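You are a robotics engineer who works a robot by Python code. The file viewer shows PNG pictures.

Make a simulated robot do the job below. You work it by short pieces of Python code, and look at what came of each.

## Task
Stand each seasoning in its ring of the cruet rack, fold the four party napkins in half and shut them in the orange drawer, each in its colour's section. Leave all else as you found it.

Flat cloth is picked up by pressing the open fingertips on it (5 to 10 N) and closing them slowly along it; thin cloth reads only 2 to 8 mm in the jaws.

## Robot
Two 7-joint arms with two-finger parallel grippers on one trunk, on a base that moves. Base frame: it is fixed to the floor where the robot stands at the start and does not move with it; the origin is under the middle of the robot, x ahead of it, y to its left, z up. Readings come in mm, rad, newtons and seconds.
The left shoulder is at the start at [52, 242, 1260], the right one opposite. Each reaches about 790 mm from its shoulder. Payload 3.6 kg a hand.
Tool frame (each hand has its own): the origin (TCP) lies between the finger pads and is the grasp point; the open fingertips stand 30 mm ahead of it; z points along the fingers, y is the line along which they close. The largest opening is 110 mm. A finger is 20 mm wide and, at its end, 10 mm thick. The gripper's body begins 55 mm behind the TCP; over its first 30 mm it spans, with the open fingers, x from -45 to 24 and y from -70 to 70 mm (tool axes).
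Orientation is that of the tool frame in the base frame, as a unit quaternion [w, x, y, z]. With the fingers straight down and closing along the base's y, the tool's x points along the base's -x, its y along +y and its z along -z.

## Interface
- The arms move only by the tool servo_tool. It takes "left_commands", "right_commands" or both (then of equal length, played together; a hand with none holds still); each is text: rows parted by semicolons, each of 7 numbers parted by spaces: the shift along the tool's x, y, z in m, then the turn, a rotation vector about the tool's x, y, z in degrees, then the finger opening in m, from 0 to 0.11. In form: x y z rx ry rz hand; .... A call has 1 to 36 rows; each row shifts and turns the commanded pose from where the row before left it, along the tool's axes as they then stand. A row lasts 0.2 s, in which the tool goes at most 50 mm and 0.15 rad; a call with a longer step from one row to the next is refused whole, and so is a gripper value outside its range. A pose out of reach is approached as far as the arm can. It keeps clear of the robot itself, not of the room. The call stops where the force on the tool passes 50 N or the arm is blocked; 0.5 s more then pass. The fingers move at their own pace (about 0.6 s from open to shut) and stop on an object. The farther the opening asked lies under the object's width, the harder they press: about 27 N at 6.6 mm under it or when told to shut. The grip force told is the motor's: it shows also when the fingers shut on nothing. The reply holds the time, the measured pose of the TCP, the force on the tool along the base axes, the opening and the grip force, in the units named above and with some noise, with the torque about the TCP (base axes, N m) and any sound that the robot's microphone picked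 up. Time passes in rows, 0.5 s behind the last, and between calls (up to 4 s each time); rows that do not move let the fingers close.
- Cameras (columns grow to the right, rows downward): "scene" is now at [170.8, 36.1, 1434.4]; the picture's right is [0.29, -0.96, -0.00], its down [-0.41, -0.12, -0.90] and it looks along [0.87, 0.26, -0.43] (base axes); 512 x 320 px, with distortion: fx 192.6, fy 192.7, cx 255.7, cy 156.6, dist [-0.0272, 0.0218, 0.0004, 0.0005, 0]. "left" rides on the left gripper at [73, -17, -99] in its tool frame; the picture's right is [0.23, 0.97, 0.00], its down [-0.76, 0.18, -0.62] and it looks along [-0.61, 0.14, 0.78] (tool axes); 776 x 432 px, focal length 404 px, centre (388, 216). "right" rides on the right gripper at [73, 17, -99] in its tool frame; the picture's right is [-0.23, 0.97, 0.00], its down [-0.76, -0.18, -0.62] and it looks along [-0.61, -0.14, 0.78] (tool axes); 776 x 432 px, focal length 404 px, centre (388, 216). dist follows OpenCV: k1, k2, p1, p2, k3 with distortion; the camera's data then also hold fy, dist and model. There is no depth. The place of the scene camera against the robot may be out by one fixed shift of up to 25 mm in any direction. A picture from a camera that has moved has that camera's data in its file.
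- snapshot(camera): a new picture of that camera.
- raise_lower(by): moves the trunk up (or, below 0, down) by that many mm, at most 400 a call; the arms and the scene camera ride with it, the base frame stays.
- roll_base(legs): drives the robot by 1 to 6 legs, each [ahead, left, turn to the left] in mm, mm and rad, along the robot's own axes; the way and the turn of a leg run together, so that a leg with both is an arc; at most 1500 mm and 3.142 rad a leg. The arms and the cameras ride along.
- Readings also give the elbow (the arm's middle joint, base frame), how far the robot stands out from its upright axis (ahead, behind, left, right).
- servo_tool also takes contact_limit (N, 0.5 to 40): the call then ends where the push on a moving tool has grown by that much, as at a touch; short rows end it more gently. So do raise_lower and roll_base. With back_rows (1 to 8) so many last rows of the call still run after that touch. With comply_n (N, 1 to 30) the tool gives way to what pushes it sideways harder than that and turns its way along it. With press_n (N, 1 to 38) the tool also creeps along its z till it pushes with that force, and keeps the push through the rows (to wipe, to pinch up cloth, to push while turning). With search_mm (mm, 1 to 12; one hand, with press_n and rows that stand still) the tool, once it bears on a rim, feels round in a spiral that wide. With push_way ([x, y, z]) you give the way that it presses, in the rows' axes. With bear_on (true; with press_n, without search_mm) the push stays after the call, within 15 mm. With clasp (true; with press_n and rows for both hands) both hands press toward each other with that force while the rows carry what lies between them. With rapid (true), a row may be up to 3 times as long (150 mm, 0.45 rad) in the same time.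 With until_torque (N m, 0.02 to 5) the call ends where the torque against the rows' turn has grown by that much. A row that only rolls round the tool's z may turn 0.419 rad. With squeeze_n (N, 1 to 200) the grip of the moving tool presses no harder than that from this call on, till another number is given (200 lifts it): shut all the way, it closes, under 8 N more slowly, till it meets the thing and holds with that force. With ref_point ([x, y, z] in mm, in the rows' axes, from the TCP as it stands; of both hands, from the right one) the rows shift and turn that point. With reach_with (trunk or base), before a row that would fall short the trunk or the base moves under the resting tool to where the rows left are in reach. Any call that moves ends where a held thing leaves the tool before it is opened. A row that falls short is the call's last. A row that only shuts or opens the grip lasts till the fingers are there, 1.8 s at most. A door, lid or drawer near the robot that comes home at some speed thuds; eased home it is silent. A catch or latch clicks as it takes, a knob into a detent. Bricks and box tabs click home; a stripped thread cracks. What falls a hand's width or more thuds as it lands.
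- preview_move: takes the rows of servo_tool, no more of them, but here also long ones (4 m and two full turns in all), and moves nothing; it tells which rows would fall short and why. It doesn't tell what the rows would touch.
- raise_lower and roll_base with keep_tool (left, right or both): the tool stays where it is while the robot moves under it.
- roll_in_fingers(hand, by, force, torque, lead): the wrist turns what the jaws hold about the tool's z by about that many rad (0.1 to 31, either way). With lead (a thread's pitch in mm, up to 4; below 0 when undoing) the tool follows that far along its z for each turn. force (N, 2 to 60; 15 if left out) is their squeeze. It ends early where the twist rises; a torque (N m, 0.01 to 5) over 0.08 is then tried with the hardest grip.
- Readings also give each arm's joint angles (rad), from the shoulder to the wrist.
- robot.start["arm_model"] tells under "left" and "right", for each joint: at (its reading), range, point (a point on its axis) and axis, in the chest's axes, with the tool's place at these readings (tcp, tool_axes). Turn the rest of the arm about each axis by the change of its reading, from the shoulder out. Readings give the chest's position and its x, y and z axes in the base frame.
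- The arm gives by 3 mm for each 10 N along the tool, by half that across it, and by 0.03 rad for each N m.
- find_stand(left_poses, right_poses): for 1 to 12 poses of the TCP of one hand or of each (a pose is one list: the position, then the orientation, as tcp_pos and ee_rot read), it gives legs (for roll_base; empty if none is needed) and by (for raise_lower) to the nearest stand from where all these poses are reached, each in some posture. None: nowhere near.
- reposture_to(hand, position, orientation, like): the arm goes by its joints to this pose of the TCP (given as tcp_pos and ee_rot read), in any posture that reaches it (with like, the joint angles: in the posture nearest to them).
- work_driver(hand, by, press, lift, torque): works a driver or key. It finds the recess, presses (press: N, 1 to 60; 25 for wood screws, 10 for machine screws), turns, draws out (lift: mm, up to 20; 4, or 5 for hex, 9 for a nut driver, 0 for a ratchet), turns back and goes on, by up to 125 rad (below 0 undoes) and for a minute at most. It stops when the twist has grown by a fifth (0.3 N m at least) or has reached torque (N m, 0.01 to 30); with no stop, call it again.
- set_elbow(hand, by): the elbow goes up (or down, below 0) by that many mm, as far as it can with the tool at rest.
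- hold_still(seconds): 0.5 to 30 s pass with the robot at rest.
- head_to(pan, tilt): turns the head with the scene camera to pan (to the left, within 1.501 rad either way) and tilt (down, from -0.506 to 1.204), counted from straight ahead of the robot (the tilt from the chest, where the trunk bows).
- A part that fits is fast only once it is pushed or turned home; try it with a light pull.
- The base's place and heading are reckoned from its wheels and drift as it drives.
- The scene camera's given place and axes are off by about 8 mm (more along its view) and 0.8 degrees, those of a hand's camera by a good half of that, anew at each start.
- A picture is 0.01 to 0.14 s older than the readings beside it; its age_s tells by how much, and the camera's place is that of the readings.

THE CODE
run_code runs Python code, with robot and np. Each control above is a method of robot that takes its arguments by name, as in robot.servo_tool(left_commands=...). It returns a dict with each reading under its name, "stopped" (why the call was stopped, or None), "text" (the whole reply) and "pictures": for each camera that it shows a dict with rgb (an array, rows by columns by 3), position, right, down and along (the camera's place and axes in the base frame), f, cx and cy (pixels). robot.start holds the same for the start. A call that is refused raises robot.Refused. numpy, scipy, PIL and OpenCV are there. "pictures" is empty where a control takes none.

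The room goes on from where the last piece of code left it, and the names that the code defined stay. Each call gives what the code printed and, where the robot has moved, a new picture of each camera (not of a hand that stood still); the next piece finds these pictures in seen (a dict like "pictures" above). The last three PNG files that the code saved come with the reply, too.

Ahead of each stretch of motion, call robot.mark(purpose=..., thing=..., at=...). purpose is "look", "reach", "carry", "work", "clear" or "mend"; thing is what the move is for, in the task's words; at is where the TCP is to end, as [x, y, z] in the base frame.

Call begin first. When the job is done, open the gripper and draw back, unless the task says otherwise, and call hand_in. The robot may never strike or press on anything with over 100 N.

Request:
begin()

```text
The code runs in /workdir/runs/start0.
time_s: 0.0
left_tcp_pos: [521.1, 99.2, 892.5]
left_ee_rot: [0.0, -0.001, 1.0, 0.0]
left_contact_force: [0.2, 0.8, 0.5]
left_ft_torque: [-0.04, 0.0, 0.0]
left_grip_width: 110.0
left_grip_force: 0.1
left_joint angles: [1.326, 0.321, -1.618, 1.253, 1.782, -1.588, 1.443]
left_elbow: [341.6, 312.9, 1156.4]
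right_tcp_pos: [485.6, -257.8, 866.6]
right_ee_rot: [0.001, 0.0, 1.0, 0.0]
right_contact_force: [0.8, -0.3, -0.9]
right_ft_torque: [0.01, 0.0, 0.0]
right_grip_width: 109.9
right_grip_force: 0.1
right_joint angles: [1.288, 0.744, -1.674, 1.499, -2.241, 1.426, -2.731]
right_elbow: [281.7, -432.8, 1166.8]
trunk travel left (down, up): [-375.0, 388.0]
robot x, y, heading: [0.7, 2.6, -0.0]
stands out: [575.0, 315.0, 380.0, 501.0]
chest position: [32.3, 0.5, 1261.7]
chest axes: [[0.996, 0.0, -0.0892], [0.0, 1.0, 0.0001], [0.0892, -0.0001, 0.996]]
head pan, tilt: [0.295, 0.44]
at 0 s; pictures: scene, right, left
```

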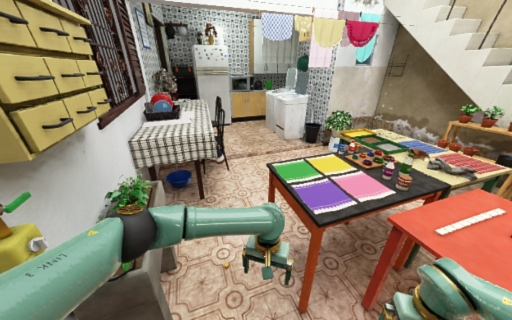

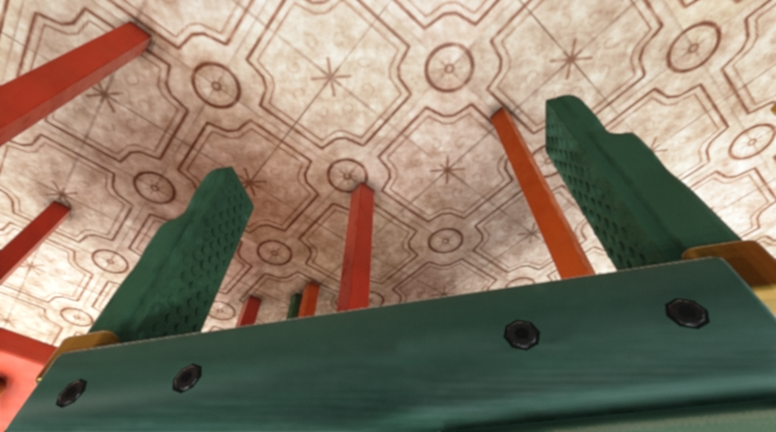

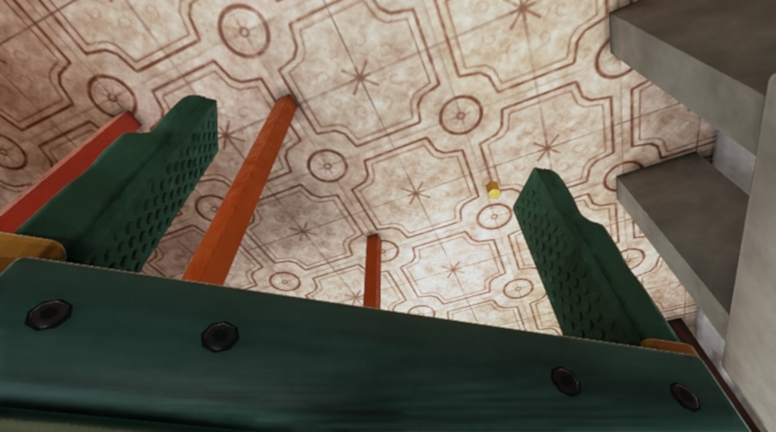

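```python
from PIL import Image
import cv2, json
print(robot.start.keys())
for k,v in robot.start.items():
    if k not in ('pictures','text'):
        print(k, v)
p=robot.start['pictures']['scene']
print({k:v for k,v in p.items() if k!='rgb'})
im=Image.fromarray(p['rgb'])
im.resize((1536,960),Image.LANCZOS).save('s0.png')
im.crop((250,110,512,260)).resize((1572,900),Image.LANCZOS).save('s0c.png')
```

```text
dict_keys(['stopped', 'text', 'time_s', 'left_tcp_pos', 'left_ee_rot', 'left_contact_force', 'left_ft_torque', 'left_grip_width', 'left_grip_force', 'left_joint angles', 'left_elbow', 'right_tcp_pos', 'right_ee_rot', 'right_contact_force', 'right_ft_torque', 'right_grip_width', 'right_grip_force', 'right_joint angles', 'right_elbow', 'trunk travel left (down, up)', 'robot x, y, heading', 'stands out', 'chest position', 'chest axes', 'head pan, tilt', 'pictures', 'arm_model'])
stopped None
time_s 0.0
left_tcp_pos [521.1, 99.2, 892.5]
left_ee_rot [0.0, -0.001, 1.0, 0.0]
left_contact_force [0.2, 0.8, 0.5]
left_ft_torque [-0.04, 0.0, 0.0]
left_grip_width 110.0
left_grip_force 0.1
left_joint angles [1.326, 0.321, -1.618, 1.253, 1.782, -1.588, 1.443]
left_elbow [341.6, 312.9, 1156.4]
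right_tcp_pos [485.6, -257.8, 866.6]
right_ee_rot [0.001, 0.0, 1.0, 0.0]
right_contact_force [0.8, -0.3, -0.9]
right_ft_torque [0.01, 0.0, 0.0]
right_grip_width 109.9
right_grip_force 0.1
right_joint angles [1.288, 0.744, -1.674, 1.499, -2.241, 1.426, -2.731]
right_elbow [281.7, -432.8, 1166.8]
trunk travel left (down, up) [-375.0, 388.0]
robot x, y, heading [0.7, 2.6, -0.0]
stands out [575.0, 315.0, 380.0, 501.0]
chest position [32.3, 0.5, 1261.7]
chest axes [[0.996, 0.0, -0.0892], [0.0, 1.0, 0.0001], [0.0892, -0.0001, 0.996]]
head pan, tilt [0.295, 0.44]
arm_model {'left': {'at': [1.3268, 0.32132, -1.61757, 1.25315, 1.78268, -1.58842, 1.44269], 'range': [[-1.15192, 2.96706], [-0.40143, 2.56563], [-2.56563, 2.56563], [0.03491, 2.51327], [-2.86234, 2.86234], [-2.86234, 2.86234], [-3.00197, 3.00197]], 'point': [[19.3, 173.8, 0.2], [19.3, 241.8, 0.2], [105.5, 271.4, -21.2], [315.2, 312.7, -74.7], [390.3, 256.2, -97.1], [501.5, 99.1, -133.7], [506.4, 99.1, -188.5]], 'axis': [[0.0, -1.0, 0.0001], [0.241, 0.0001, 0.9705], [-0.9209, -0.3157, 0.2287], [-0.2551, 0.0443, -0.9659], [-0.5677, 0.8018, 0.1867], [-0.9001, -0.1115, 0.4212], [-0.0897, 0.0002, 0.996]], 'slides': [False, False, False, False, False, False, False], 'tcp': [518.5, 99.1, -322.9], 'tool_axes': [[-0.996, -0.0011, -0.0897], [-0.0011, 1.0, -0.0002], [0.0897, -0.0002, -0.996]]}, 'right': {'at': [1.28805, 0.74421, -1.67412, 1.49854, -2.24118, 1.42558, -2.73214], 'range': [[-1.15192, 2.96706], [-0.40143, 2.56563], [-2.56563, 2.56563], [0.03491, 2.51327], [-2.86234, 2.86234], [-2.86234, 2.86234], [-3.00197, 3.00197]], 'point': [[19.3, -173.6, 0.2], [19.3, -241.6, 0.2], [85.4, -305.0, -18.9], [257.7, -431.6, -72.0], [338.5, -390.1, -105.1], [469.3, -256.8, -164.0], [474.2, -256.8, -218.8]], 'axis': [[0.0, -1.0, 0.0001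], [-0.2784, -0.0001, -0.9605], [0.7065, -0.6775, -0.2048], [0.344, 0.0759, 0.9359], [0.6678, 0.6808, -0.3007], [-0.2989, 0.794, -0.5293], [0.0891, -0.0005, -0.996]], 'slides': [False, False, False, False, False, False, False], 'tcp': [486.3, -256.9, -353.2], 'tool_axes': [[-0.996, -0.0002, -0.0891], [-0.0001, 1.0, -0.0005], [0.0891, -0.0005, -0.996]]}}
{'position': array([ 170.8,   36.1, 1434.4]), 'right': array([ 2.912e-01, -9.567e-01, -2.000e-04]), 'down': array([-0.4073, -0.1238, -0.9049]), 'along': array([ 0.8656,  0.2636, -0.4257]), 'f': 192.6, 'cx': 255.7, 'cy': 156.6, 'fy': 192.7, 'dist': array([-0.0272,  0.0218,  0.0004,  0.0005,  0.    ]), 'model': 'radial', 'age_s': 0.044}
at 0 s; pictures: s0.png, s0c.png
```

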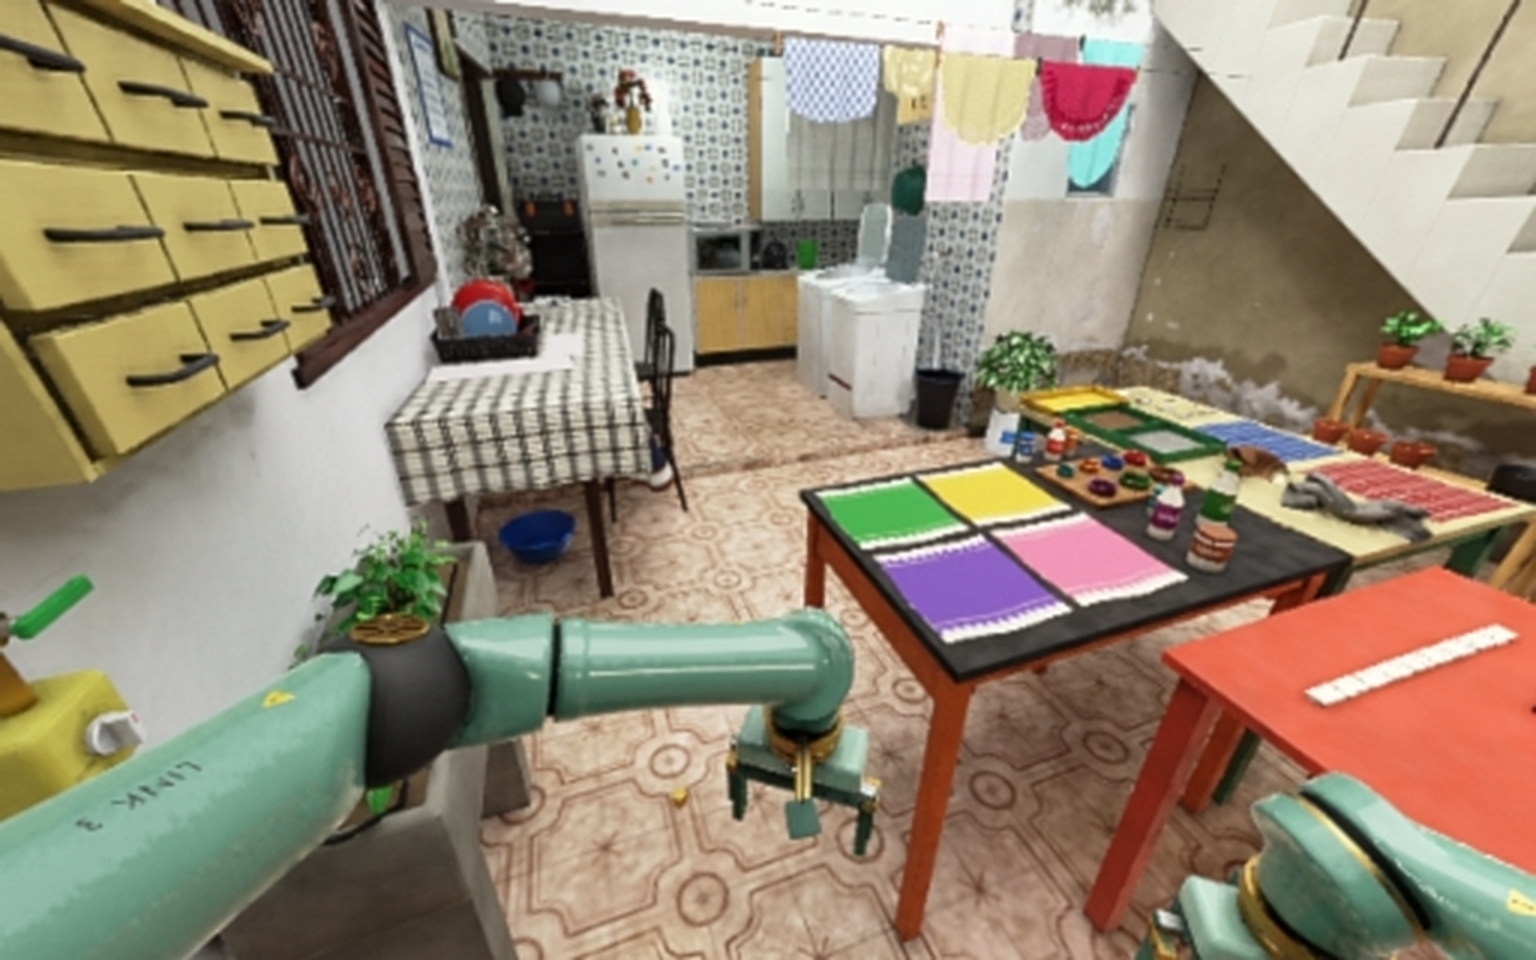

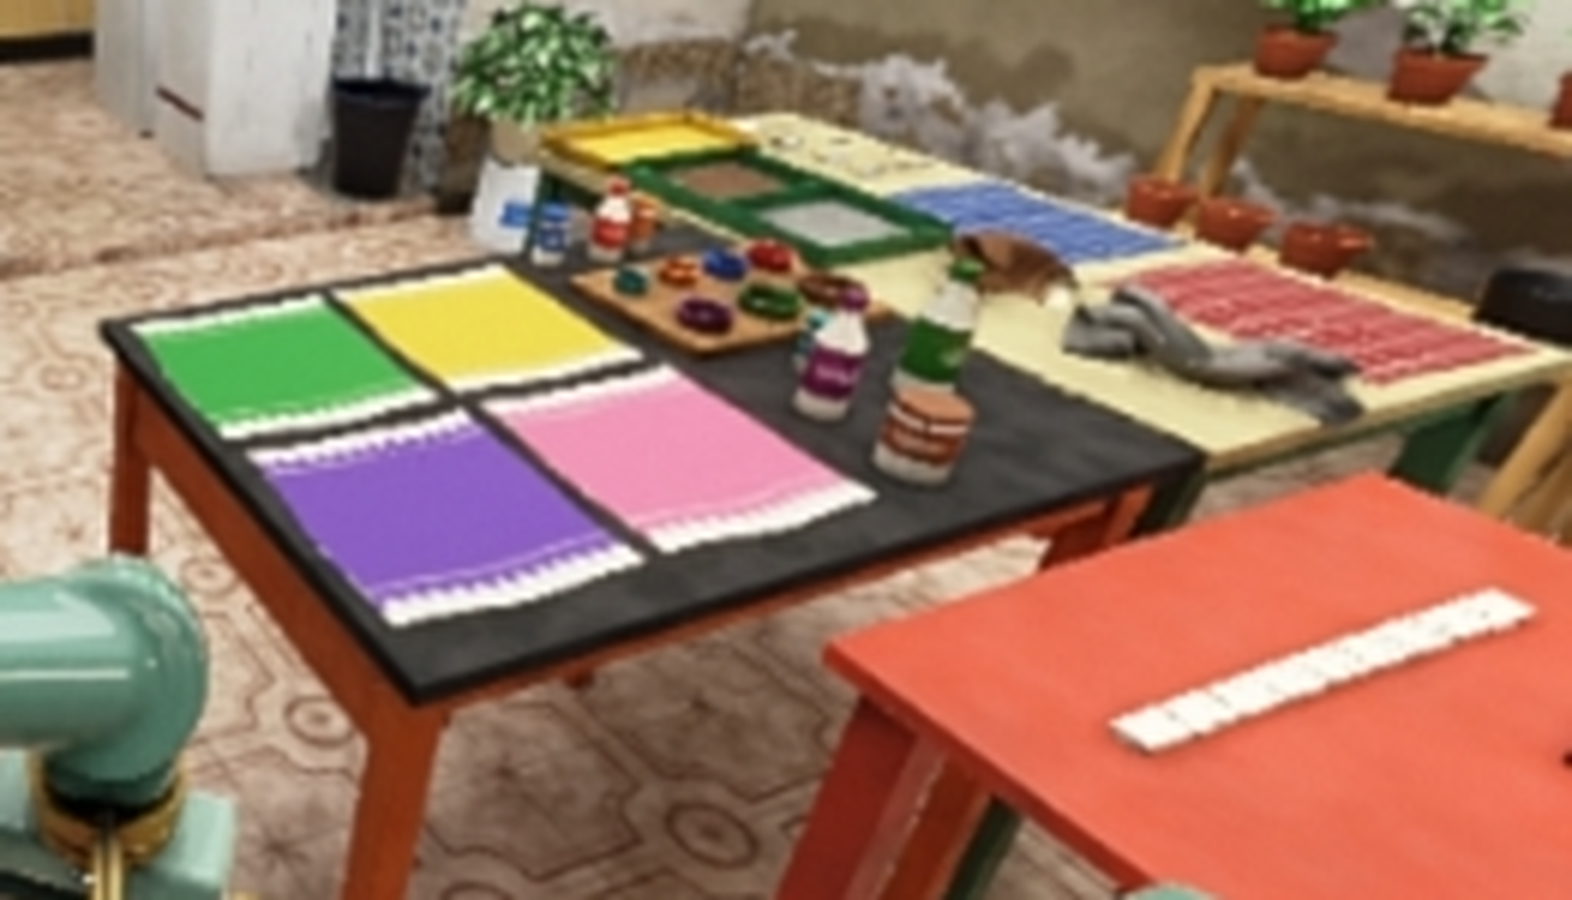

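```python
from scipy.spatial.transform import Rotation as Rot
def ray(p,u,v):
    if p.get('dist') is not None:
        K=np.array([[p['f'],0,p['cx']],[0,p.get('fy',p['f']),p['cy']],[0,0,1.]])
        xy=cv2.undistortPoints(np.array([[[u,v]]],float),K,np.array(p['dist'],float))[0,0]
    else:
        xy=np.array([(u-p['cx'])/p['f'],(v-p['cy'])/p['f']])
    d=np.array(p['along'])+xy[0]*np.array(p['right'])+xy[1]*np.array(p['down'])
    return np.array(p['position'],float), d/np.linalg.norm(d)
def onz(p,u,v,z):
    o,d=ray(p,u,v); return o+d*(z-o[2])/d[2]
def proj(p,X):
    X=np.atleast_2d(np.array(X,float))-np.array(p['position'])
    c=np.stack([X@np.array(p['right']),X@np.array(p['down']),X@np.array(p['along'])],1)
    x=c[:,0]/c[:,2]; y=c[:,1]/c[:,2]
    if p.get('dist') is not None:
        k1,k2,p1,p2,k3=p['dist']; r2=x*x+y*y; s=1+k1*r2+k2*r2*r2+k3*r2**3
        x,y=x*s+2*p1*x*y+p2*(r2+2*x*x), y*s+p1*(r2+2*y*y)+2*p2*x*y
    return np.stack([p['f']*x+p['cx'],p.get('fy',p['f'])*y+p['cy']],1)
def tri(obs):
    A=np.zeros((3,3)); b=np.zeros(3); rs=[]
    for p,u,v in obs:
        o,d=ray(p,u,v); M=np.eye(3)-np.outer(d,d); A+=M; b+=M@o; rs.append((o,M))
    X=np.linalg.solve(A,b); return X,[round(float(np.linalg.norm(M@(X-o))),1) for o,M in rs]
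def show(p,name,box=None,s=3):
    im=Image.fromarray(p['rgb'])
    if box: im=im.crop(box)
    im.resize((int(im.width*s),int(im.height*s)),Image.LANCZOS).save(name)
P={'s0':robot.start['pictures']['scene'],'l0':robot.start['pictures']['left'],'r0':robot.start['pictures']['right']}
np.set_printoptions(precision=1,suppress=True)
robot.mark(purpose='look',thing='orange drawer',at=[485.6,-257.8,866.6])
r=robot.head_to(pan=-0.9,tilt=0.45)
print(r['text'])
P['s1']=robot.snapshot(camera='scene')['pictures']['scene']
show(P['s1'],'s1.png')
```

```text
time_s: 1.8
left_tcp_pos: [521.1, 99.1, 892.6]
left_ee_rot: [0.0, -0.001, 1.0, 0.0]
left_contact_force: [-0.7, -0.6, 0.3]
left_ft_torque: [0.01, -0.03, -0.01]
left_grip_width: 110.0
left_grip_force: 0.1
left_joint angles: [1.326, 0.321, -1.618, 1.253, 1.782, -1.588, 1.443]
left_elbow: [341.6, 312.9, 1156.4]
right_tcp_pos: [485.6, -257.8, 866.6]
right_ee_rot: [0.001, 0.0, 1.0, 0.0]
right_contact_force: [-1.0, -0.3, 0.4]
right_ft_torque: [0.0, -0.01, -0.03]
right_grip_width: 109.9
right_grip_force: 0.1
right_joint angles: [1.288, 0.744, -1.674, 1.499, -2.241, 1.426, -2.731]
right_elbow: [281.7, -432.8, 1166.8]
trunk travel left (down, up): [-375.0, 388.0]
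robot x, y, heading: [0.7, 2.6, -0.0]
stands out: [575.0, 315.0, 380.0, 501.0]
chest position: [32.3, 0.5, 1261.7]
chest axes: [[0.996, 0.0, -0.0892], [0.0, 1.0, 0.0001], [0.0892, -0.0001, 0.996]]
head pan, tilt: [-0.902, 0.45]
at 2 s; pictures: scene, s1.png
```

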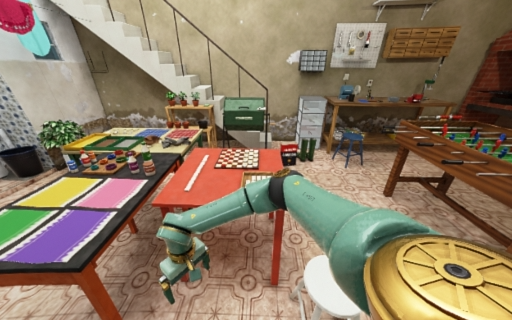

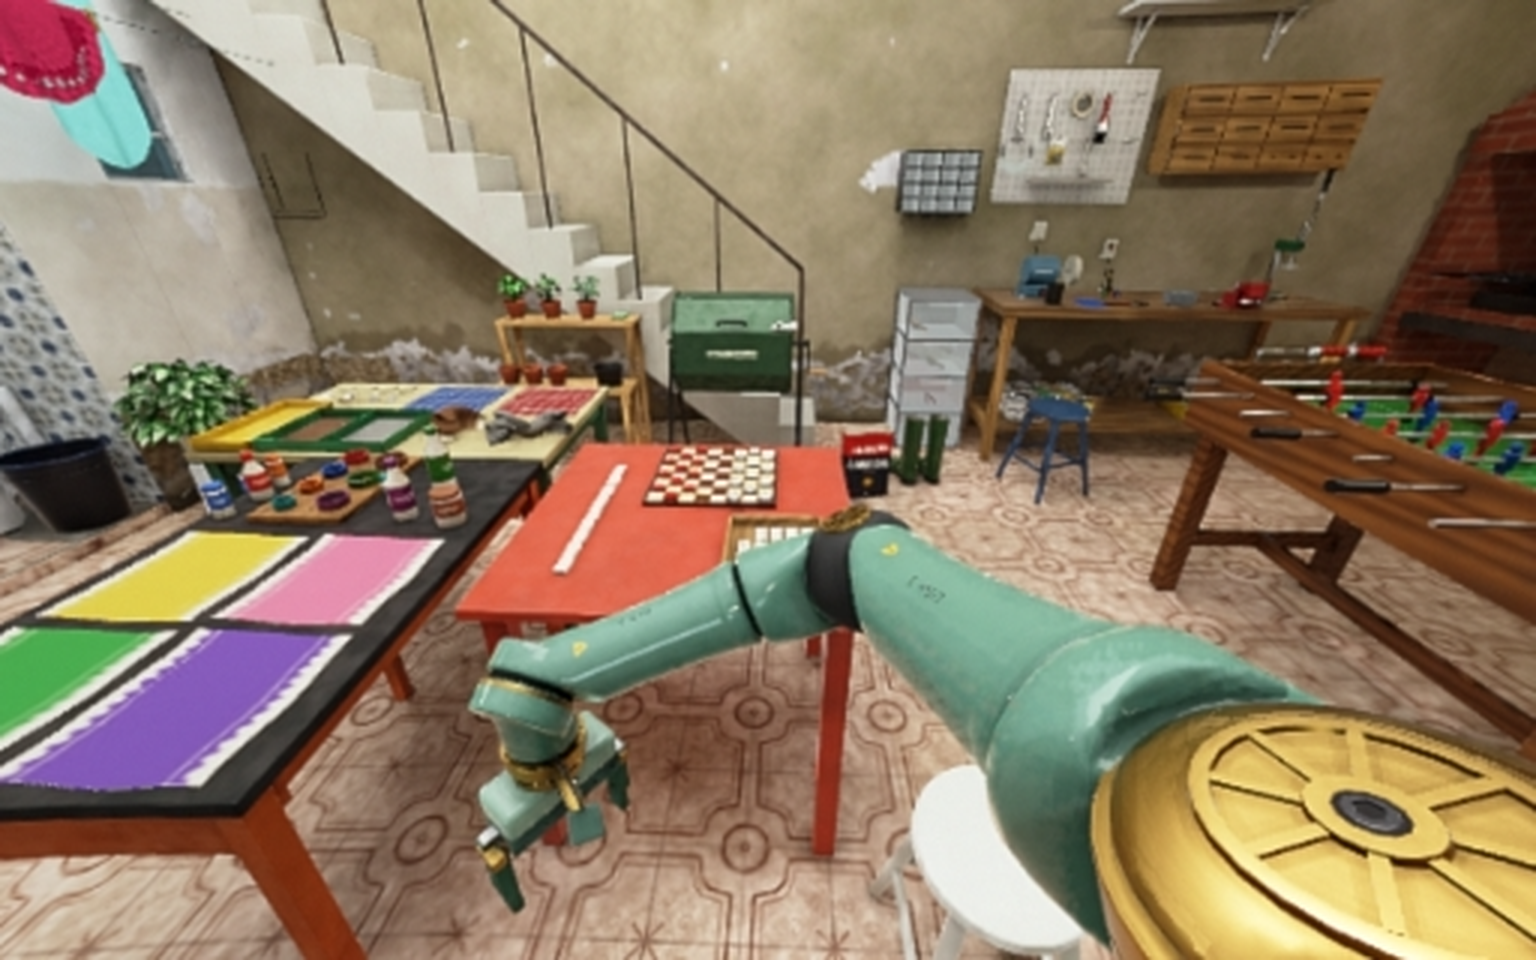

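```python
p=P['s0']
def U(u,v,s=3,ox=0,oy=0): return ((u+0.5)/s-0.5+ox,(v+0.5)/s-0.5+oy)
print('leg foot',onz(p,*U(908,938),0))
print('red foot',onz(p,*U(1103,928),0), onz(P['s1'],*U(826,853),0))
for z in (720,750,780):
    print(z,[onz(p,*U(*c),z) for c in [(958,678),(800,494),(1352,557)]])
print(onz(P['s1'],*U(243,805),750), onz(P['s1'],*U(541,462),750))
print('red', [onz(P['s1'],*U(*c),750) for c in [(456,610),(582,445),(838,447)]], onz(p,*U(1163,652),750))
print('stool',[onz(P['s1'],*U(*c),450) for c in [(912,820),(970,768),(1040,950)]])
print('planter',[onz(p,*U(*c),0) for c in [(528,803),(485,815),(520,960)]])
print('dining',[onz(p,*U(*c),0) for c in [(606,595),(615,520),(686,510),(540,560)]])
print('yellow thing',onz(p,*U(679,803),0))
print('plant',onz(p,*U(1000,455),0), onz(p,*U(935,428),0))
print('step',[onz(p,*U(*c),0) for c in [(690,475),(850,452),(975,437)]])
print('yellow table',[onz(p,*U(*c),750) for c in [(1352,560),(1536,500),(1020,400),(1130,388)]])
```

```text
leg foot [917.5 -50.5   0. ]
red foot [1062.6 -454.4    0. ] [ 543.  -846.5    0. ]
720 [array([945.6, -55.9, 720. ]), array([1508.8,  354.3,  720. ]), array([1571.8, -886.6,  720. ])]
750 [array([913.1, -52. , 750. ]), array([1452.6,  341. ,  750. ]), array([1512.9, -847.9,  750. ])]
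780 [array([880.6, -48.1, 780. ]), array([1396.4,  327.6,  780. ]), array([1454.1, -809.1,  780. ])]
[925.5 -56.3 750. ] [1540.1 -851.9  750. ]
red [array([1089. , -395.4,  750. ]), array([1551.5, -996.7,  750. ]), array([  942. , -1459.8,   750. ])] [1072.7 -381.4  750. ]
stool [array([ 326., -751.,  450.]), array([ 284.3, -912.5,  450. ]), array([  97.4, -689.9,  450. ])]
planter [array([937.5, 931.7,   0. ]), array([ 877.3, 1016.8,    0. ]), array([642. , 722.2,   0. ])]
dining [array([1779.1, 1206.1,    0. ]), array([2320.5, 1482.9,    0. ]), array([2516.6, 1188.3,    0. ]), array([1912.4, 1617.7,    0. ])]
yellow thing [1054.7  551.     0. ]
plant [3727.4 -386.9    0. ] [4091.3   19.8    0. ]
step [array([2902.8, 1337.3,    0. ]), array([3501.4,  513.8,    0. ]), array([3997. , -243.5,    0. ])]
yellow table [array([1499.2, -841.3,  750. ]), array([ 1954.4, -1405.2,   750. ]), array([2441.7, -268.6,  750. ]), array([2740.2, -710.1,  750. ])]
at 2 s; pictures: none, as the robot has not moved
```

```python
robot.mark(purpose='look',thing='way to the orange drawer',at=[521,99,892])
r=robot.head_to(pan=0.9,tilt=0.65)
P['s2']=robot.snapshot(camera='scene')['pictures']['scene']
show(P['s2'],'s2.png')
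show(P['l0'],'l0c.png',(440,140,560,240),8)
X,e=tri([(P['l0'],493,190),(P['s0'],*U(679,797))]); print(X,e)
```

```text
[1102.9  580.3  -72.5] [11.0, 11.0]
at 4 s; pictures: scene, s2.png, l0c.png
```

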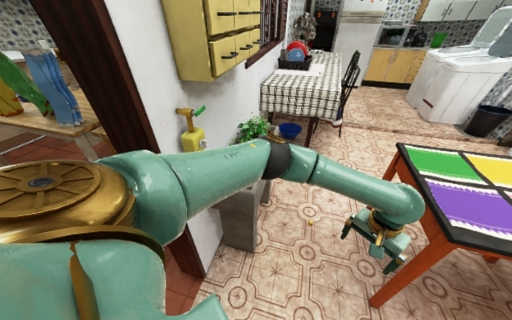

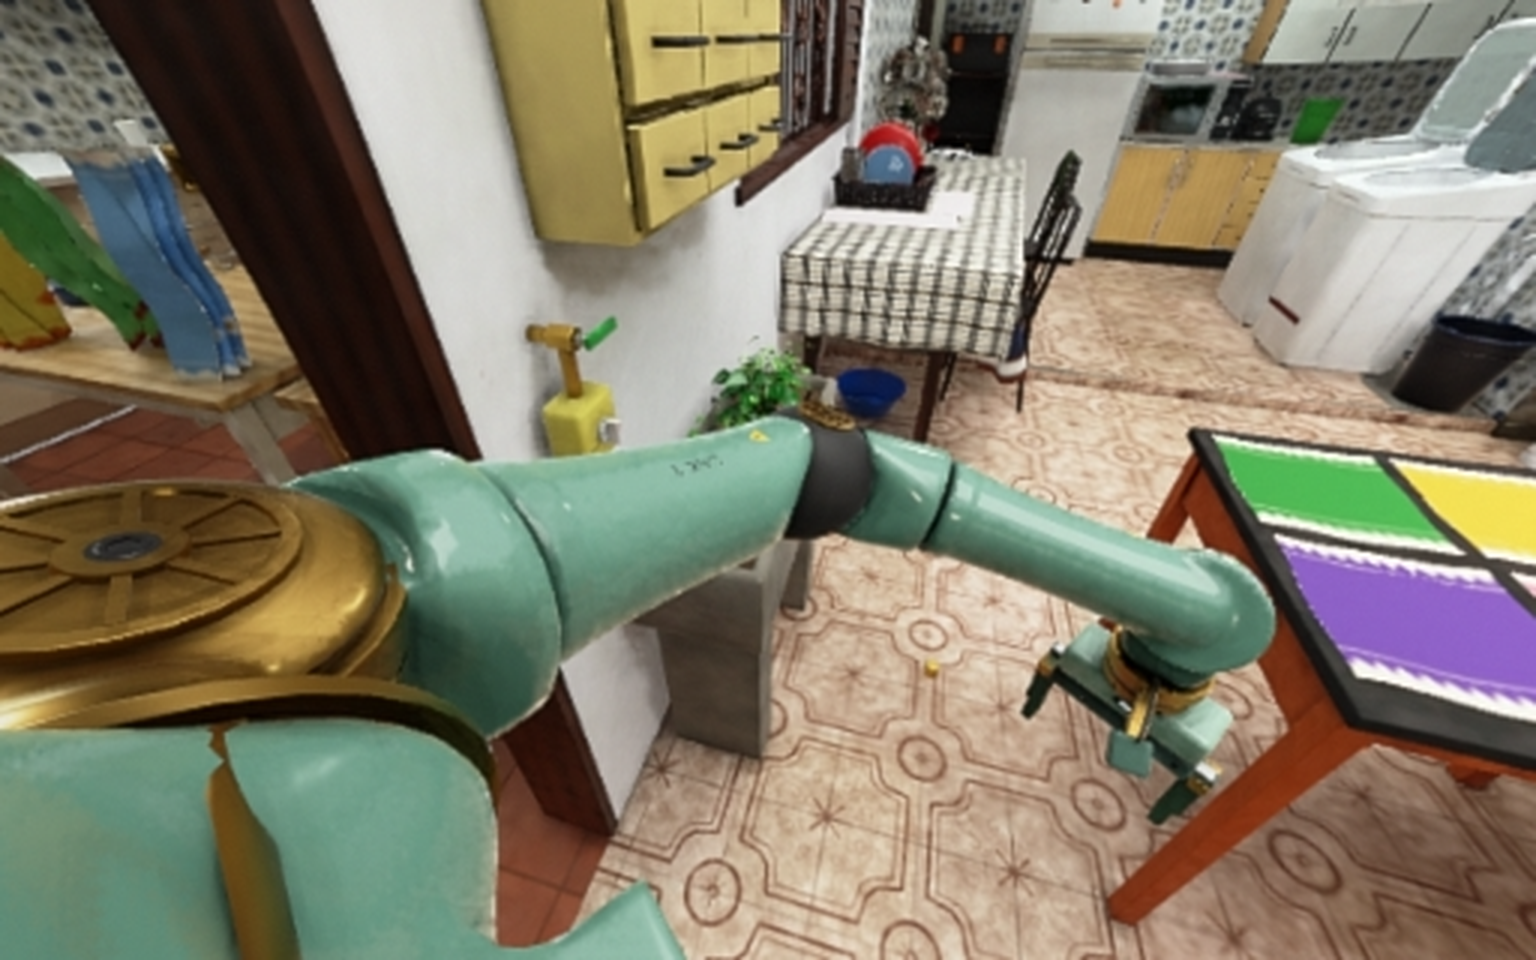

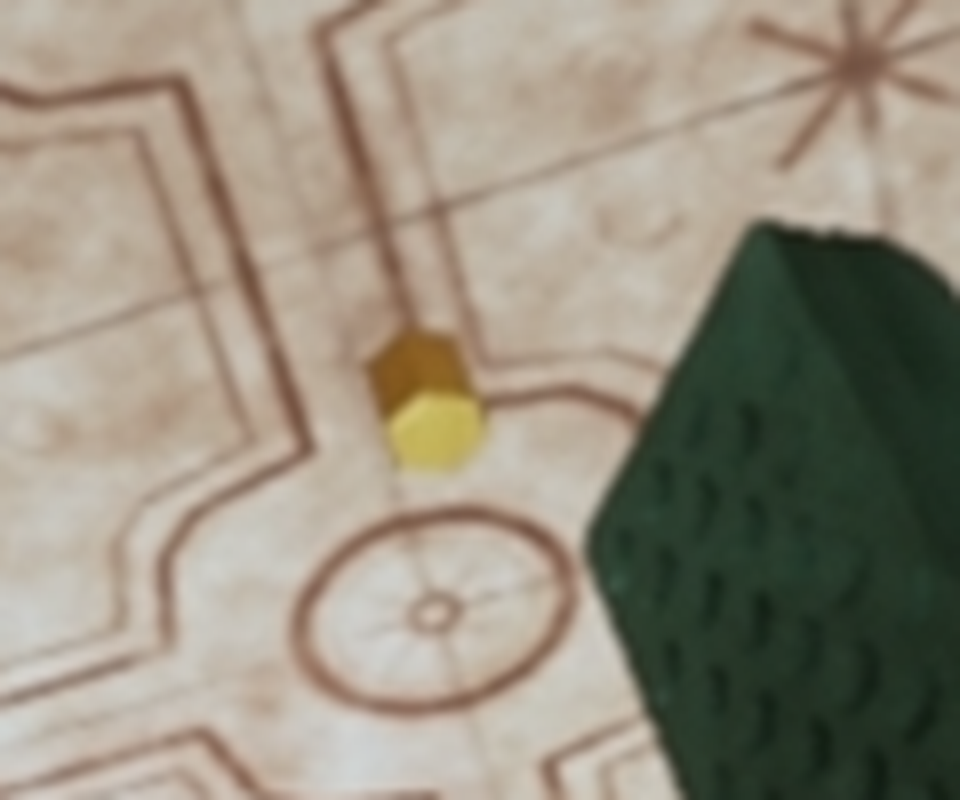

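```python
def showg(p,name,box,s,g=0.7):
    a=(255*(p['rgb']/255.)**g).astype(np.uint8)
    im=Image.fromarray(a).crop(box); im.resize((int(im.width*s),int(im.height*s)),Image.BICUBIC).save(name)
showg(P['s0'],'a.png',(255,150,465,270),7)
showg(P['s1'],'b.png',(0,140,210,320),6)
showg(P['s2'],'c.png',(350,130,512,320),6)
th=np.radians(36.5)
def room(X): return np.array([X[0]*np.cos(th)+X[1]*np.sin(th),-X[0]*np.sin(th)+X[1]*np.cos(th),X[2]])
p=P['s2']
for n,c,z in [('pl1',(762,757),0),('pl1b',(672,735),0),('pl2',(803,608),0),('door',(614,836),0),('yel',(932,674),0),('leg',(1120,922),0),('tc',(1349,722),750),('tl',(1191,430),750),('pltop',(770,572),600),('cloth',(1022,262),750),('dleg',(921,440),0),('chair',(1019,410),0)]:
    X=onz(p,*U(*c),z); print(n,X,room(X))
```

```text
pl1 [545.4 649.1   0. ] [824.6 197.3   0. ]
pl1b [401.1 834.2   0. ] [818.6 432.    0. ]
pl2 [927.9 935.1   0. ] [1302.1  199.7    0. ]
door [180.3 713.2   0. ] [569.2 466.1   0. ]
yel [1055.6  538.9    0. ] [1169.1 -194.7    0. ]
leg [903.6 -52.7   0. ] [ 695.  -579.8    0. ]
tc [900.4 -50.9 750. ] [ 693.6 -576.5  750. ]
tl [1448.2  333.3  750. ] [1362.4 -593.5  750. ]
pltop [593.  678.7 600. ] [880.4 192.8 600. ]
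cloth [2175.9 1188.9  750. ] [2456.3 -338.6  750. ]
dleg [1937.1 1311.2    0. ] [2337.1  -98.2    0. ]
chair [2499.2 1188.5    0. ] [2715.9 -531.2    0. ]
at 4 s; pictures: a.png, b.png, c.png
```

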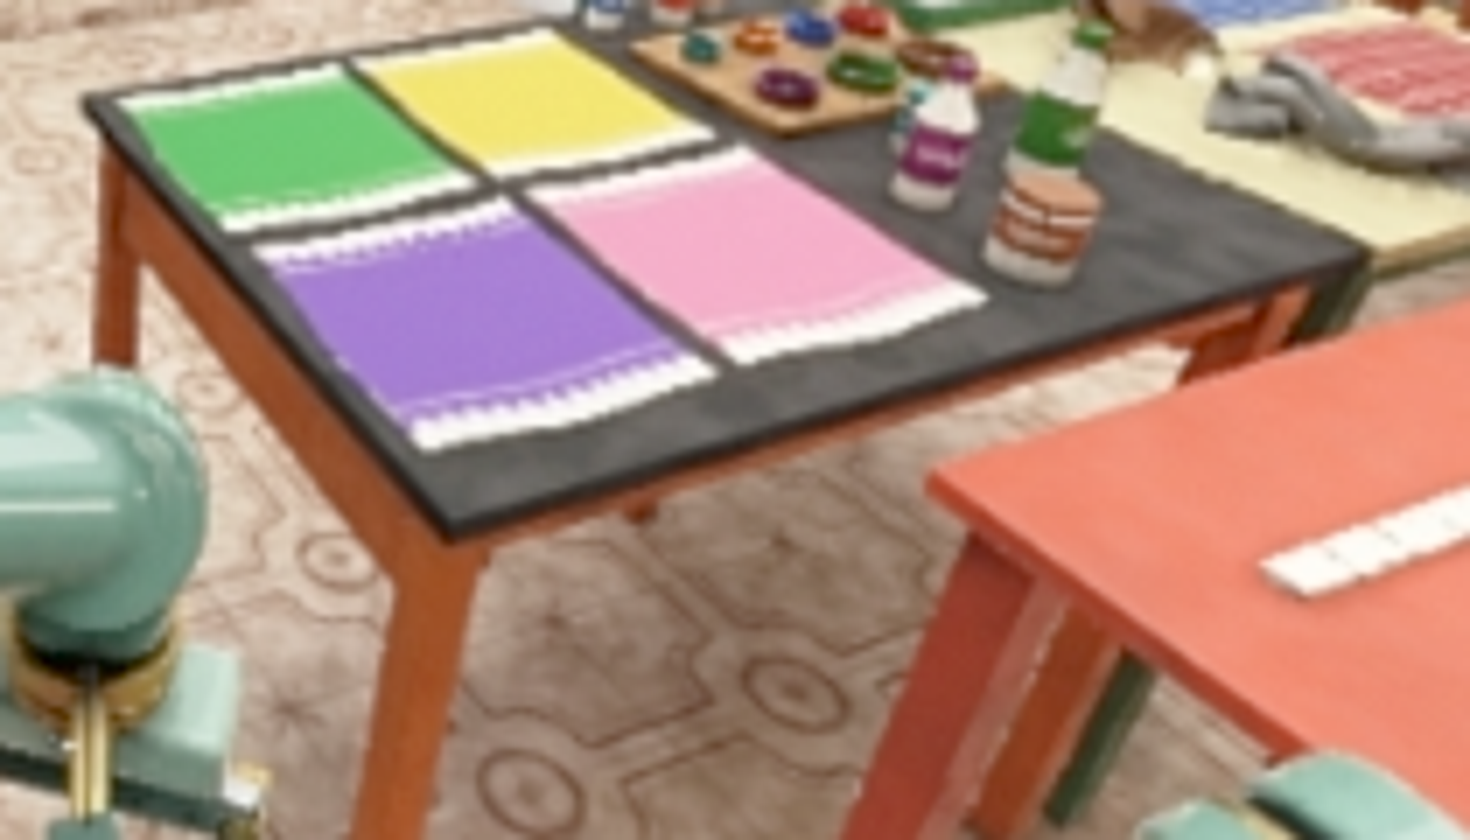

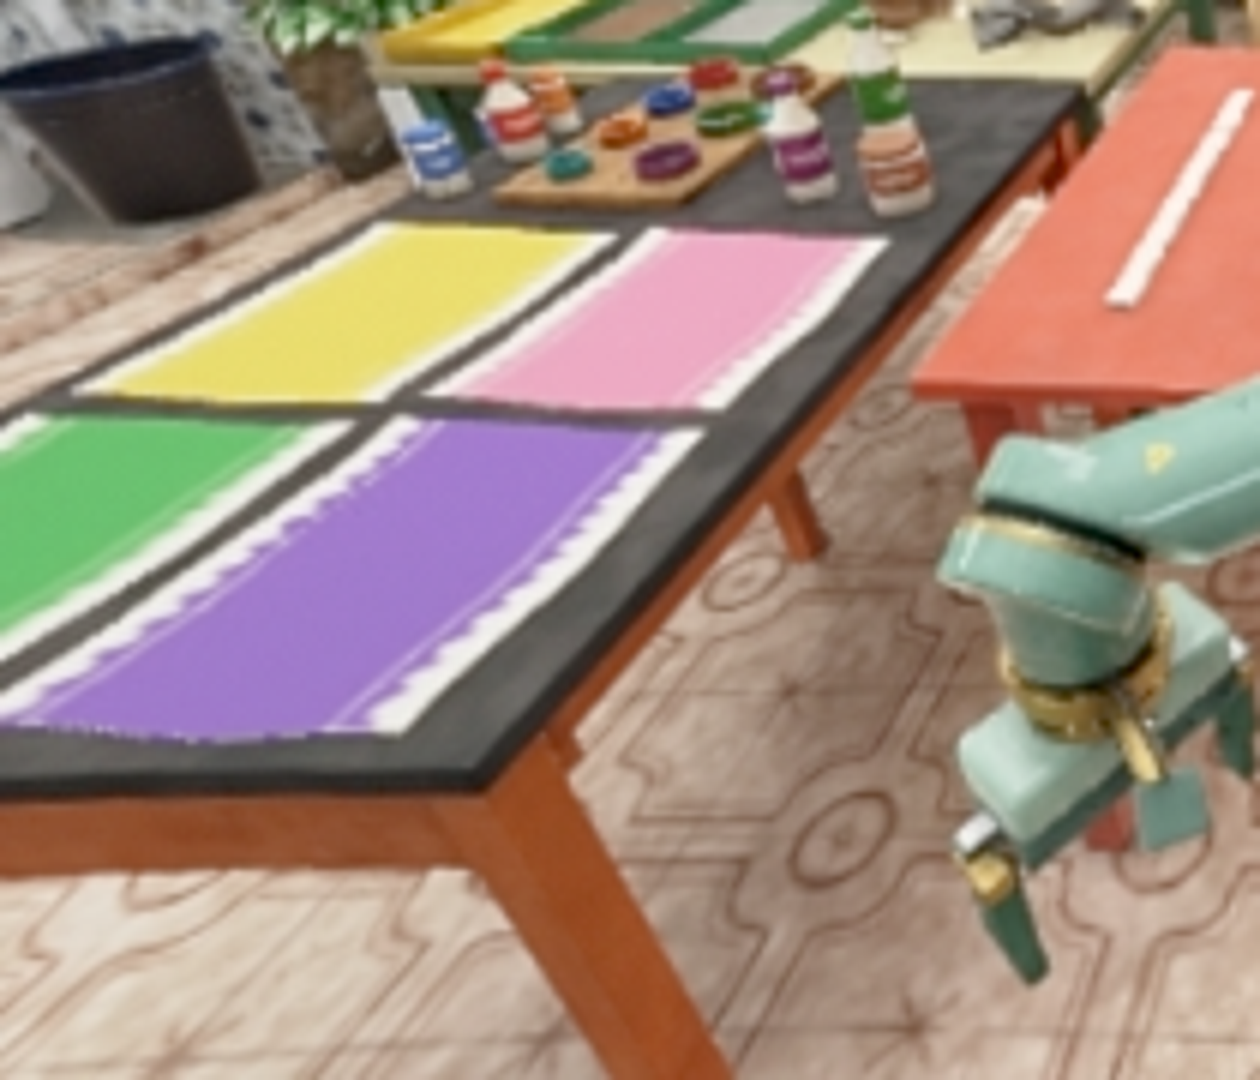

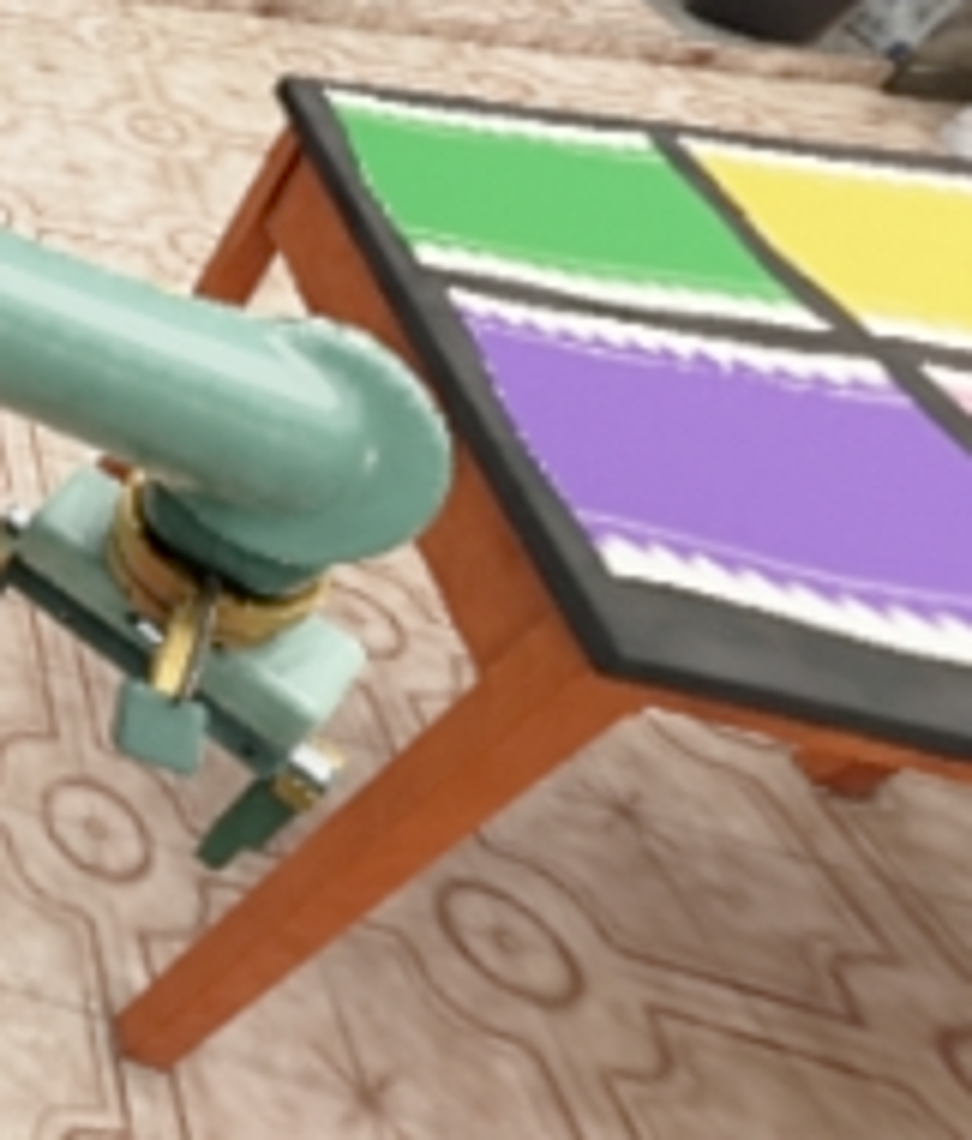

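```python
robot.mark(purpose='look',thing='way to the orange drawer',at=[521,99,892])
r=robot.head_to(pan=0.0,tilt=1.2)
P['s3']=robot.snapshot(camera='scene')['pictures']['scene']
show(P['s3'],'s3.png')
print({k:v for k,v in P['s3'].items() if k!='rgb'})
p=P['s1']
for n,c,z in [('comp',(800,447),0),('wall',(850,422),0),('wall2',(330,385),0),('shelfR',(648,440),0),('boots',(915,483),0),('bag',(865,497),0),('bstool',(1040,503),0),('foos',(1162,588),0),('yt',(607,388),750),('yt2',(325,385),750),('yt3',(188,452),750),('plant',(180,505),0),('bucket',(85,530),0)]:
    X=onz(p,*U(*c),z); print(n,X,room(X))
```

```text
{'position': array([ 120.6,   -0. , 1357.2]), 'right': array([ 0., -1., -0.]), 'down': array([-0.9, -0. , -0.4]), 'along': array([ 0.4,  0. , -0.9]), 'f': 192.6, 'cx': 255.7, 'cy': 156.6, 'fy': 192.7, 'dist': array([-0.,  0.,  0.,  0.,  0.]), 'model': 'radial', 'age_s': 0.02}
comp [ 2020.2 -2808.9     0. ] [  -46.8 -3459.7     0. ]
wall [ 2001.4 -3376.2     0. ] [ -399.3 -3904.5     0. ]
wall2 [ 5840.4 -1441.      0. ] [ 3837.7 -4632.4     0. ]
shelfR [ 2849.  -2296.4     0. ] [  924.2 -3540.6     0. ]
boots [ 1241.3 -2797.8     0. ] [ -666.3 -2987.4     0. ]
bag [ 1375.3 -2487.2     0. ] [ -373.9 -2817.4     0. ]
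bstool [  637.7 -2988.4     0. ] [-1264.9 -2781.6     0. ]
foos [   47. -2556.     0.] [-1482.6 -2082.6     0. ]
yt [ 1948.4 -1393.2   750. ] [  737.5 -2278.9   750. ]
yt2 [2866.7 -725.4  750. ] [ 1872.9 -2288.3   750. ]
yt3 [2414.9 -249.1  750. ] [ 1793.1 -1636.6   750. ]
plant [4069.3 -245.3    0. ] [ 3125.2 -2617.7     0. ]
bucket [4082.2   65.7    0. ] [ 3320.6 -2375.4     0. ]
at 6 s; pictures: scene, s3.png
```

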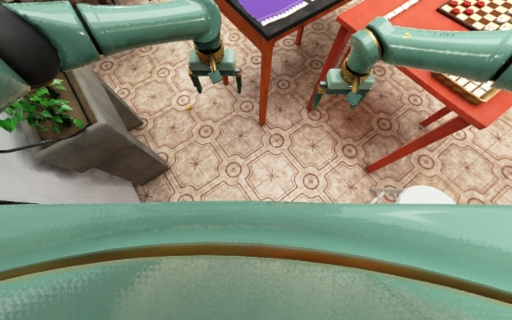

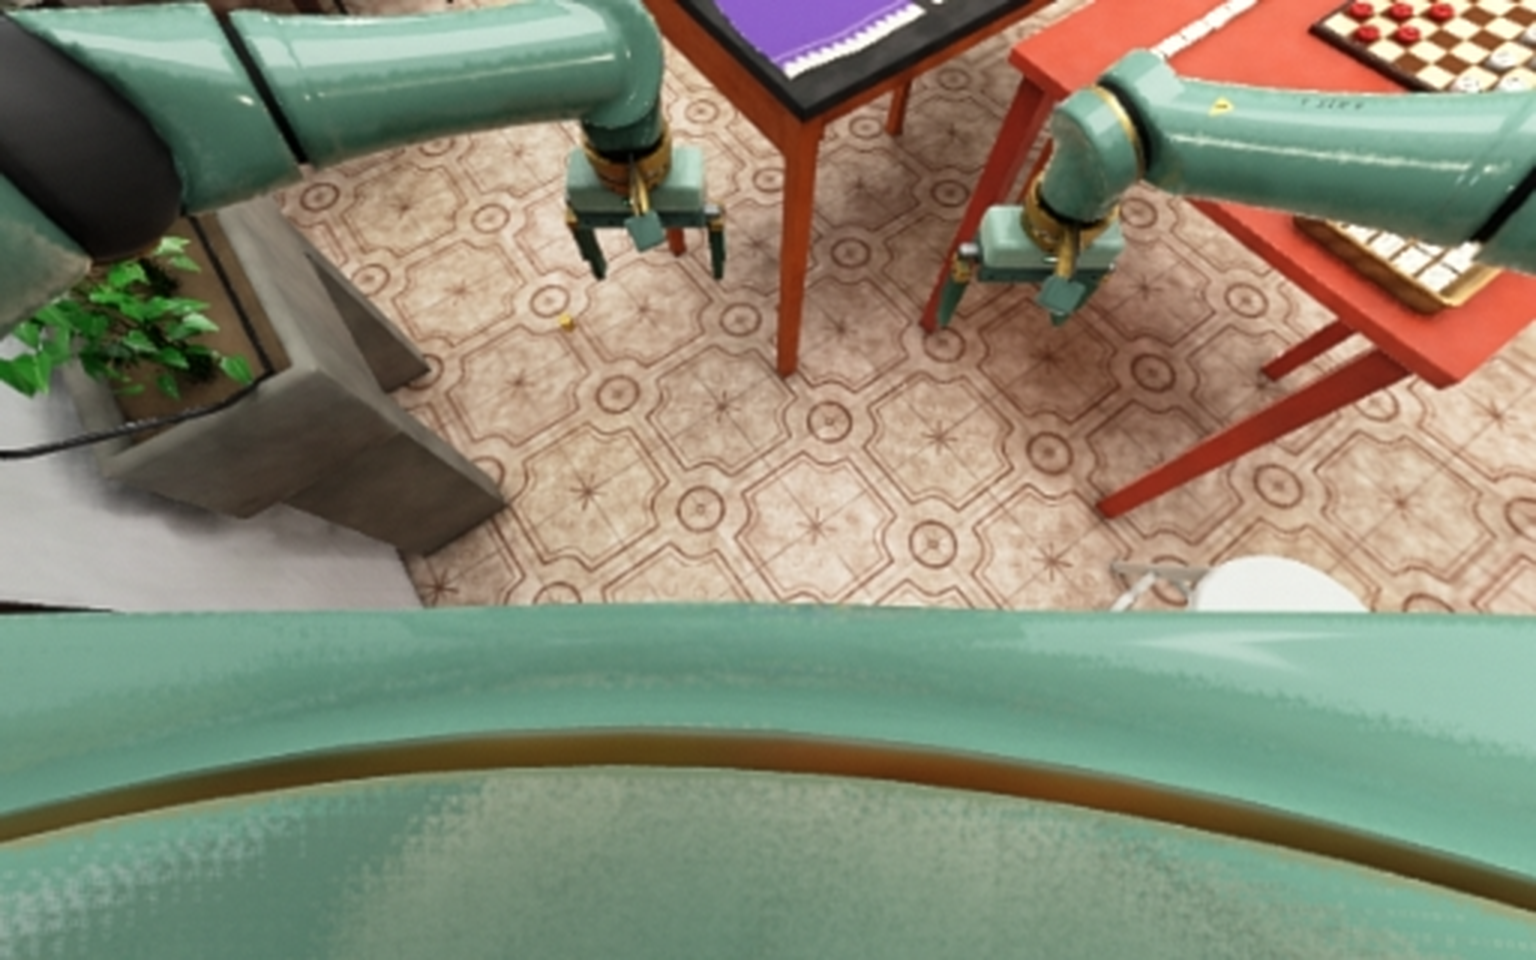

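```python
np.set_printoptions(precision=3,suppress=True)
robot.mark(purpose='look',thing='way to the orange drawer',at=[485.6,-257.8,866.6])
r=robot.head_to(pan=-1.5,tilt=0.35)
P['s4']=robot.snapshot(camera='scene')['pictures']['scene']
show(P['s4'],'s4.png')
def topdown(p,z,a0,a1,b0,b1,res,frame=None,grid=500):
    # picture: up = +a, left = +b
    A,B=np.meshgrid(np.arange(a1,a0,-res),np.arange(b1,b0,-res),indexing='ij')
    if frame is None: X=np.stack([A,B,np.full_like(A,z,dtype=float)],-1).reshape(-1,3)
    else:
        t,ox,oy=frame
        X=np.stack([ox+A*np.cos(t)-B*np.sin(t),oy+A*np.sin(t)+B*np.cos(t),np.full_like(A,z,dtype=float)],-1).reshape(-1,3)
    d=(X-p['position']); dep=d@p['along']
    uv=proj(p,X); bad=(dep<0.45*np.linalg.norm(d,axis=1)); uv[bad]=-10
    m=uv.reshape(A.shape+(2,)).astype(np.float32)
    out=cv2.remap(p['rgb'],m[...,0],m[...,1],cv2.INTER_CUBIC)
    if grid:
        for a in np.arange(np.ceil(a0/grid)*grid,a1,grid):
            y=int(round((a1-a)/res)); cv2.line(out,(0,y),(out.shape[1],y),(0,255,255),1); cv2.putText(out,str(int(a)),(2,y-2),0,0.45,(255,255,0),1)
        for b in np.arange(np.ceil(b0/grid)*grid,b1,grid):
            x=int(round((b1-b)/res)); cv2.line(out,(x,0),(x,out.shape[0]),(0,255,255),1); cv2.putText(out,str(int(b)),(x+2,12),0,0.45,(255,255,0),1)
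    return out
o=[topdown(P[k],0,-2500,3500,-4500,1000,8,(th,0,0)) for k in ('s0','s1','s4','s3')]
Image.fromarray(np.vstack([np.hstack(o[:2]),np.hstack(o[2:])])).save('td.png')
```

```text
at 8 s; pictures: scene, s4.png, td.png
```

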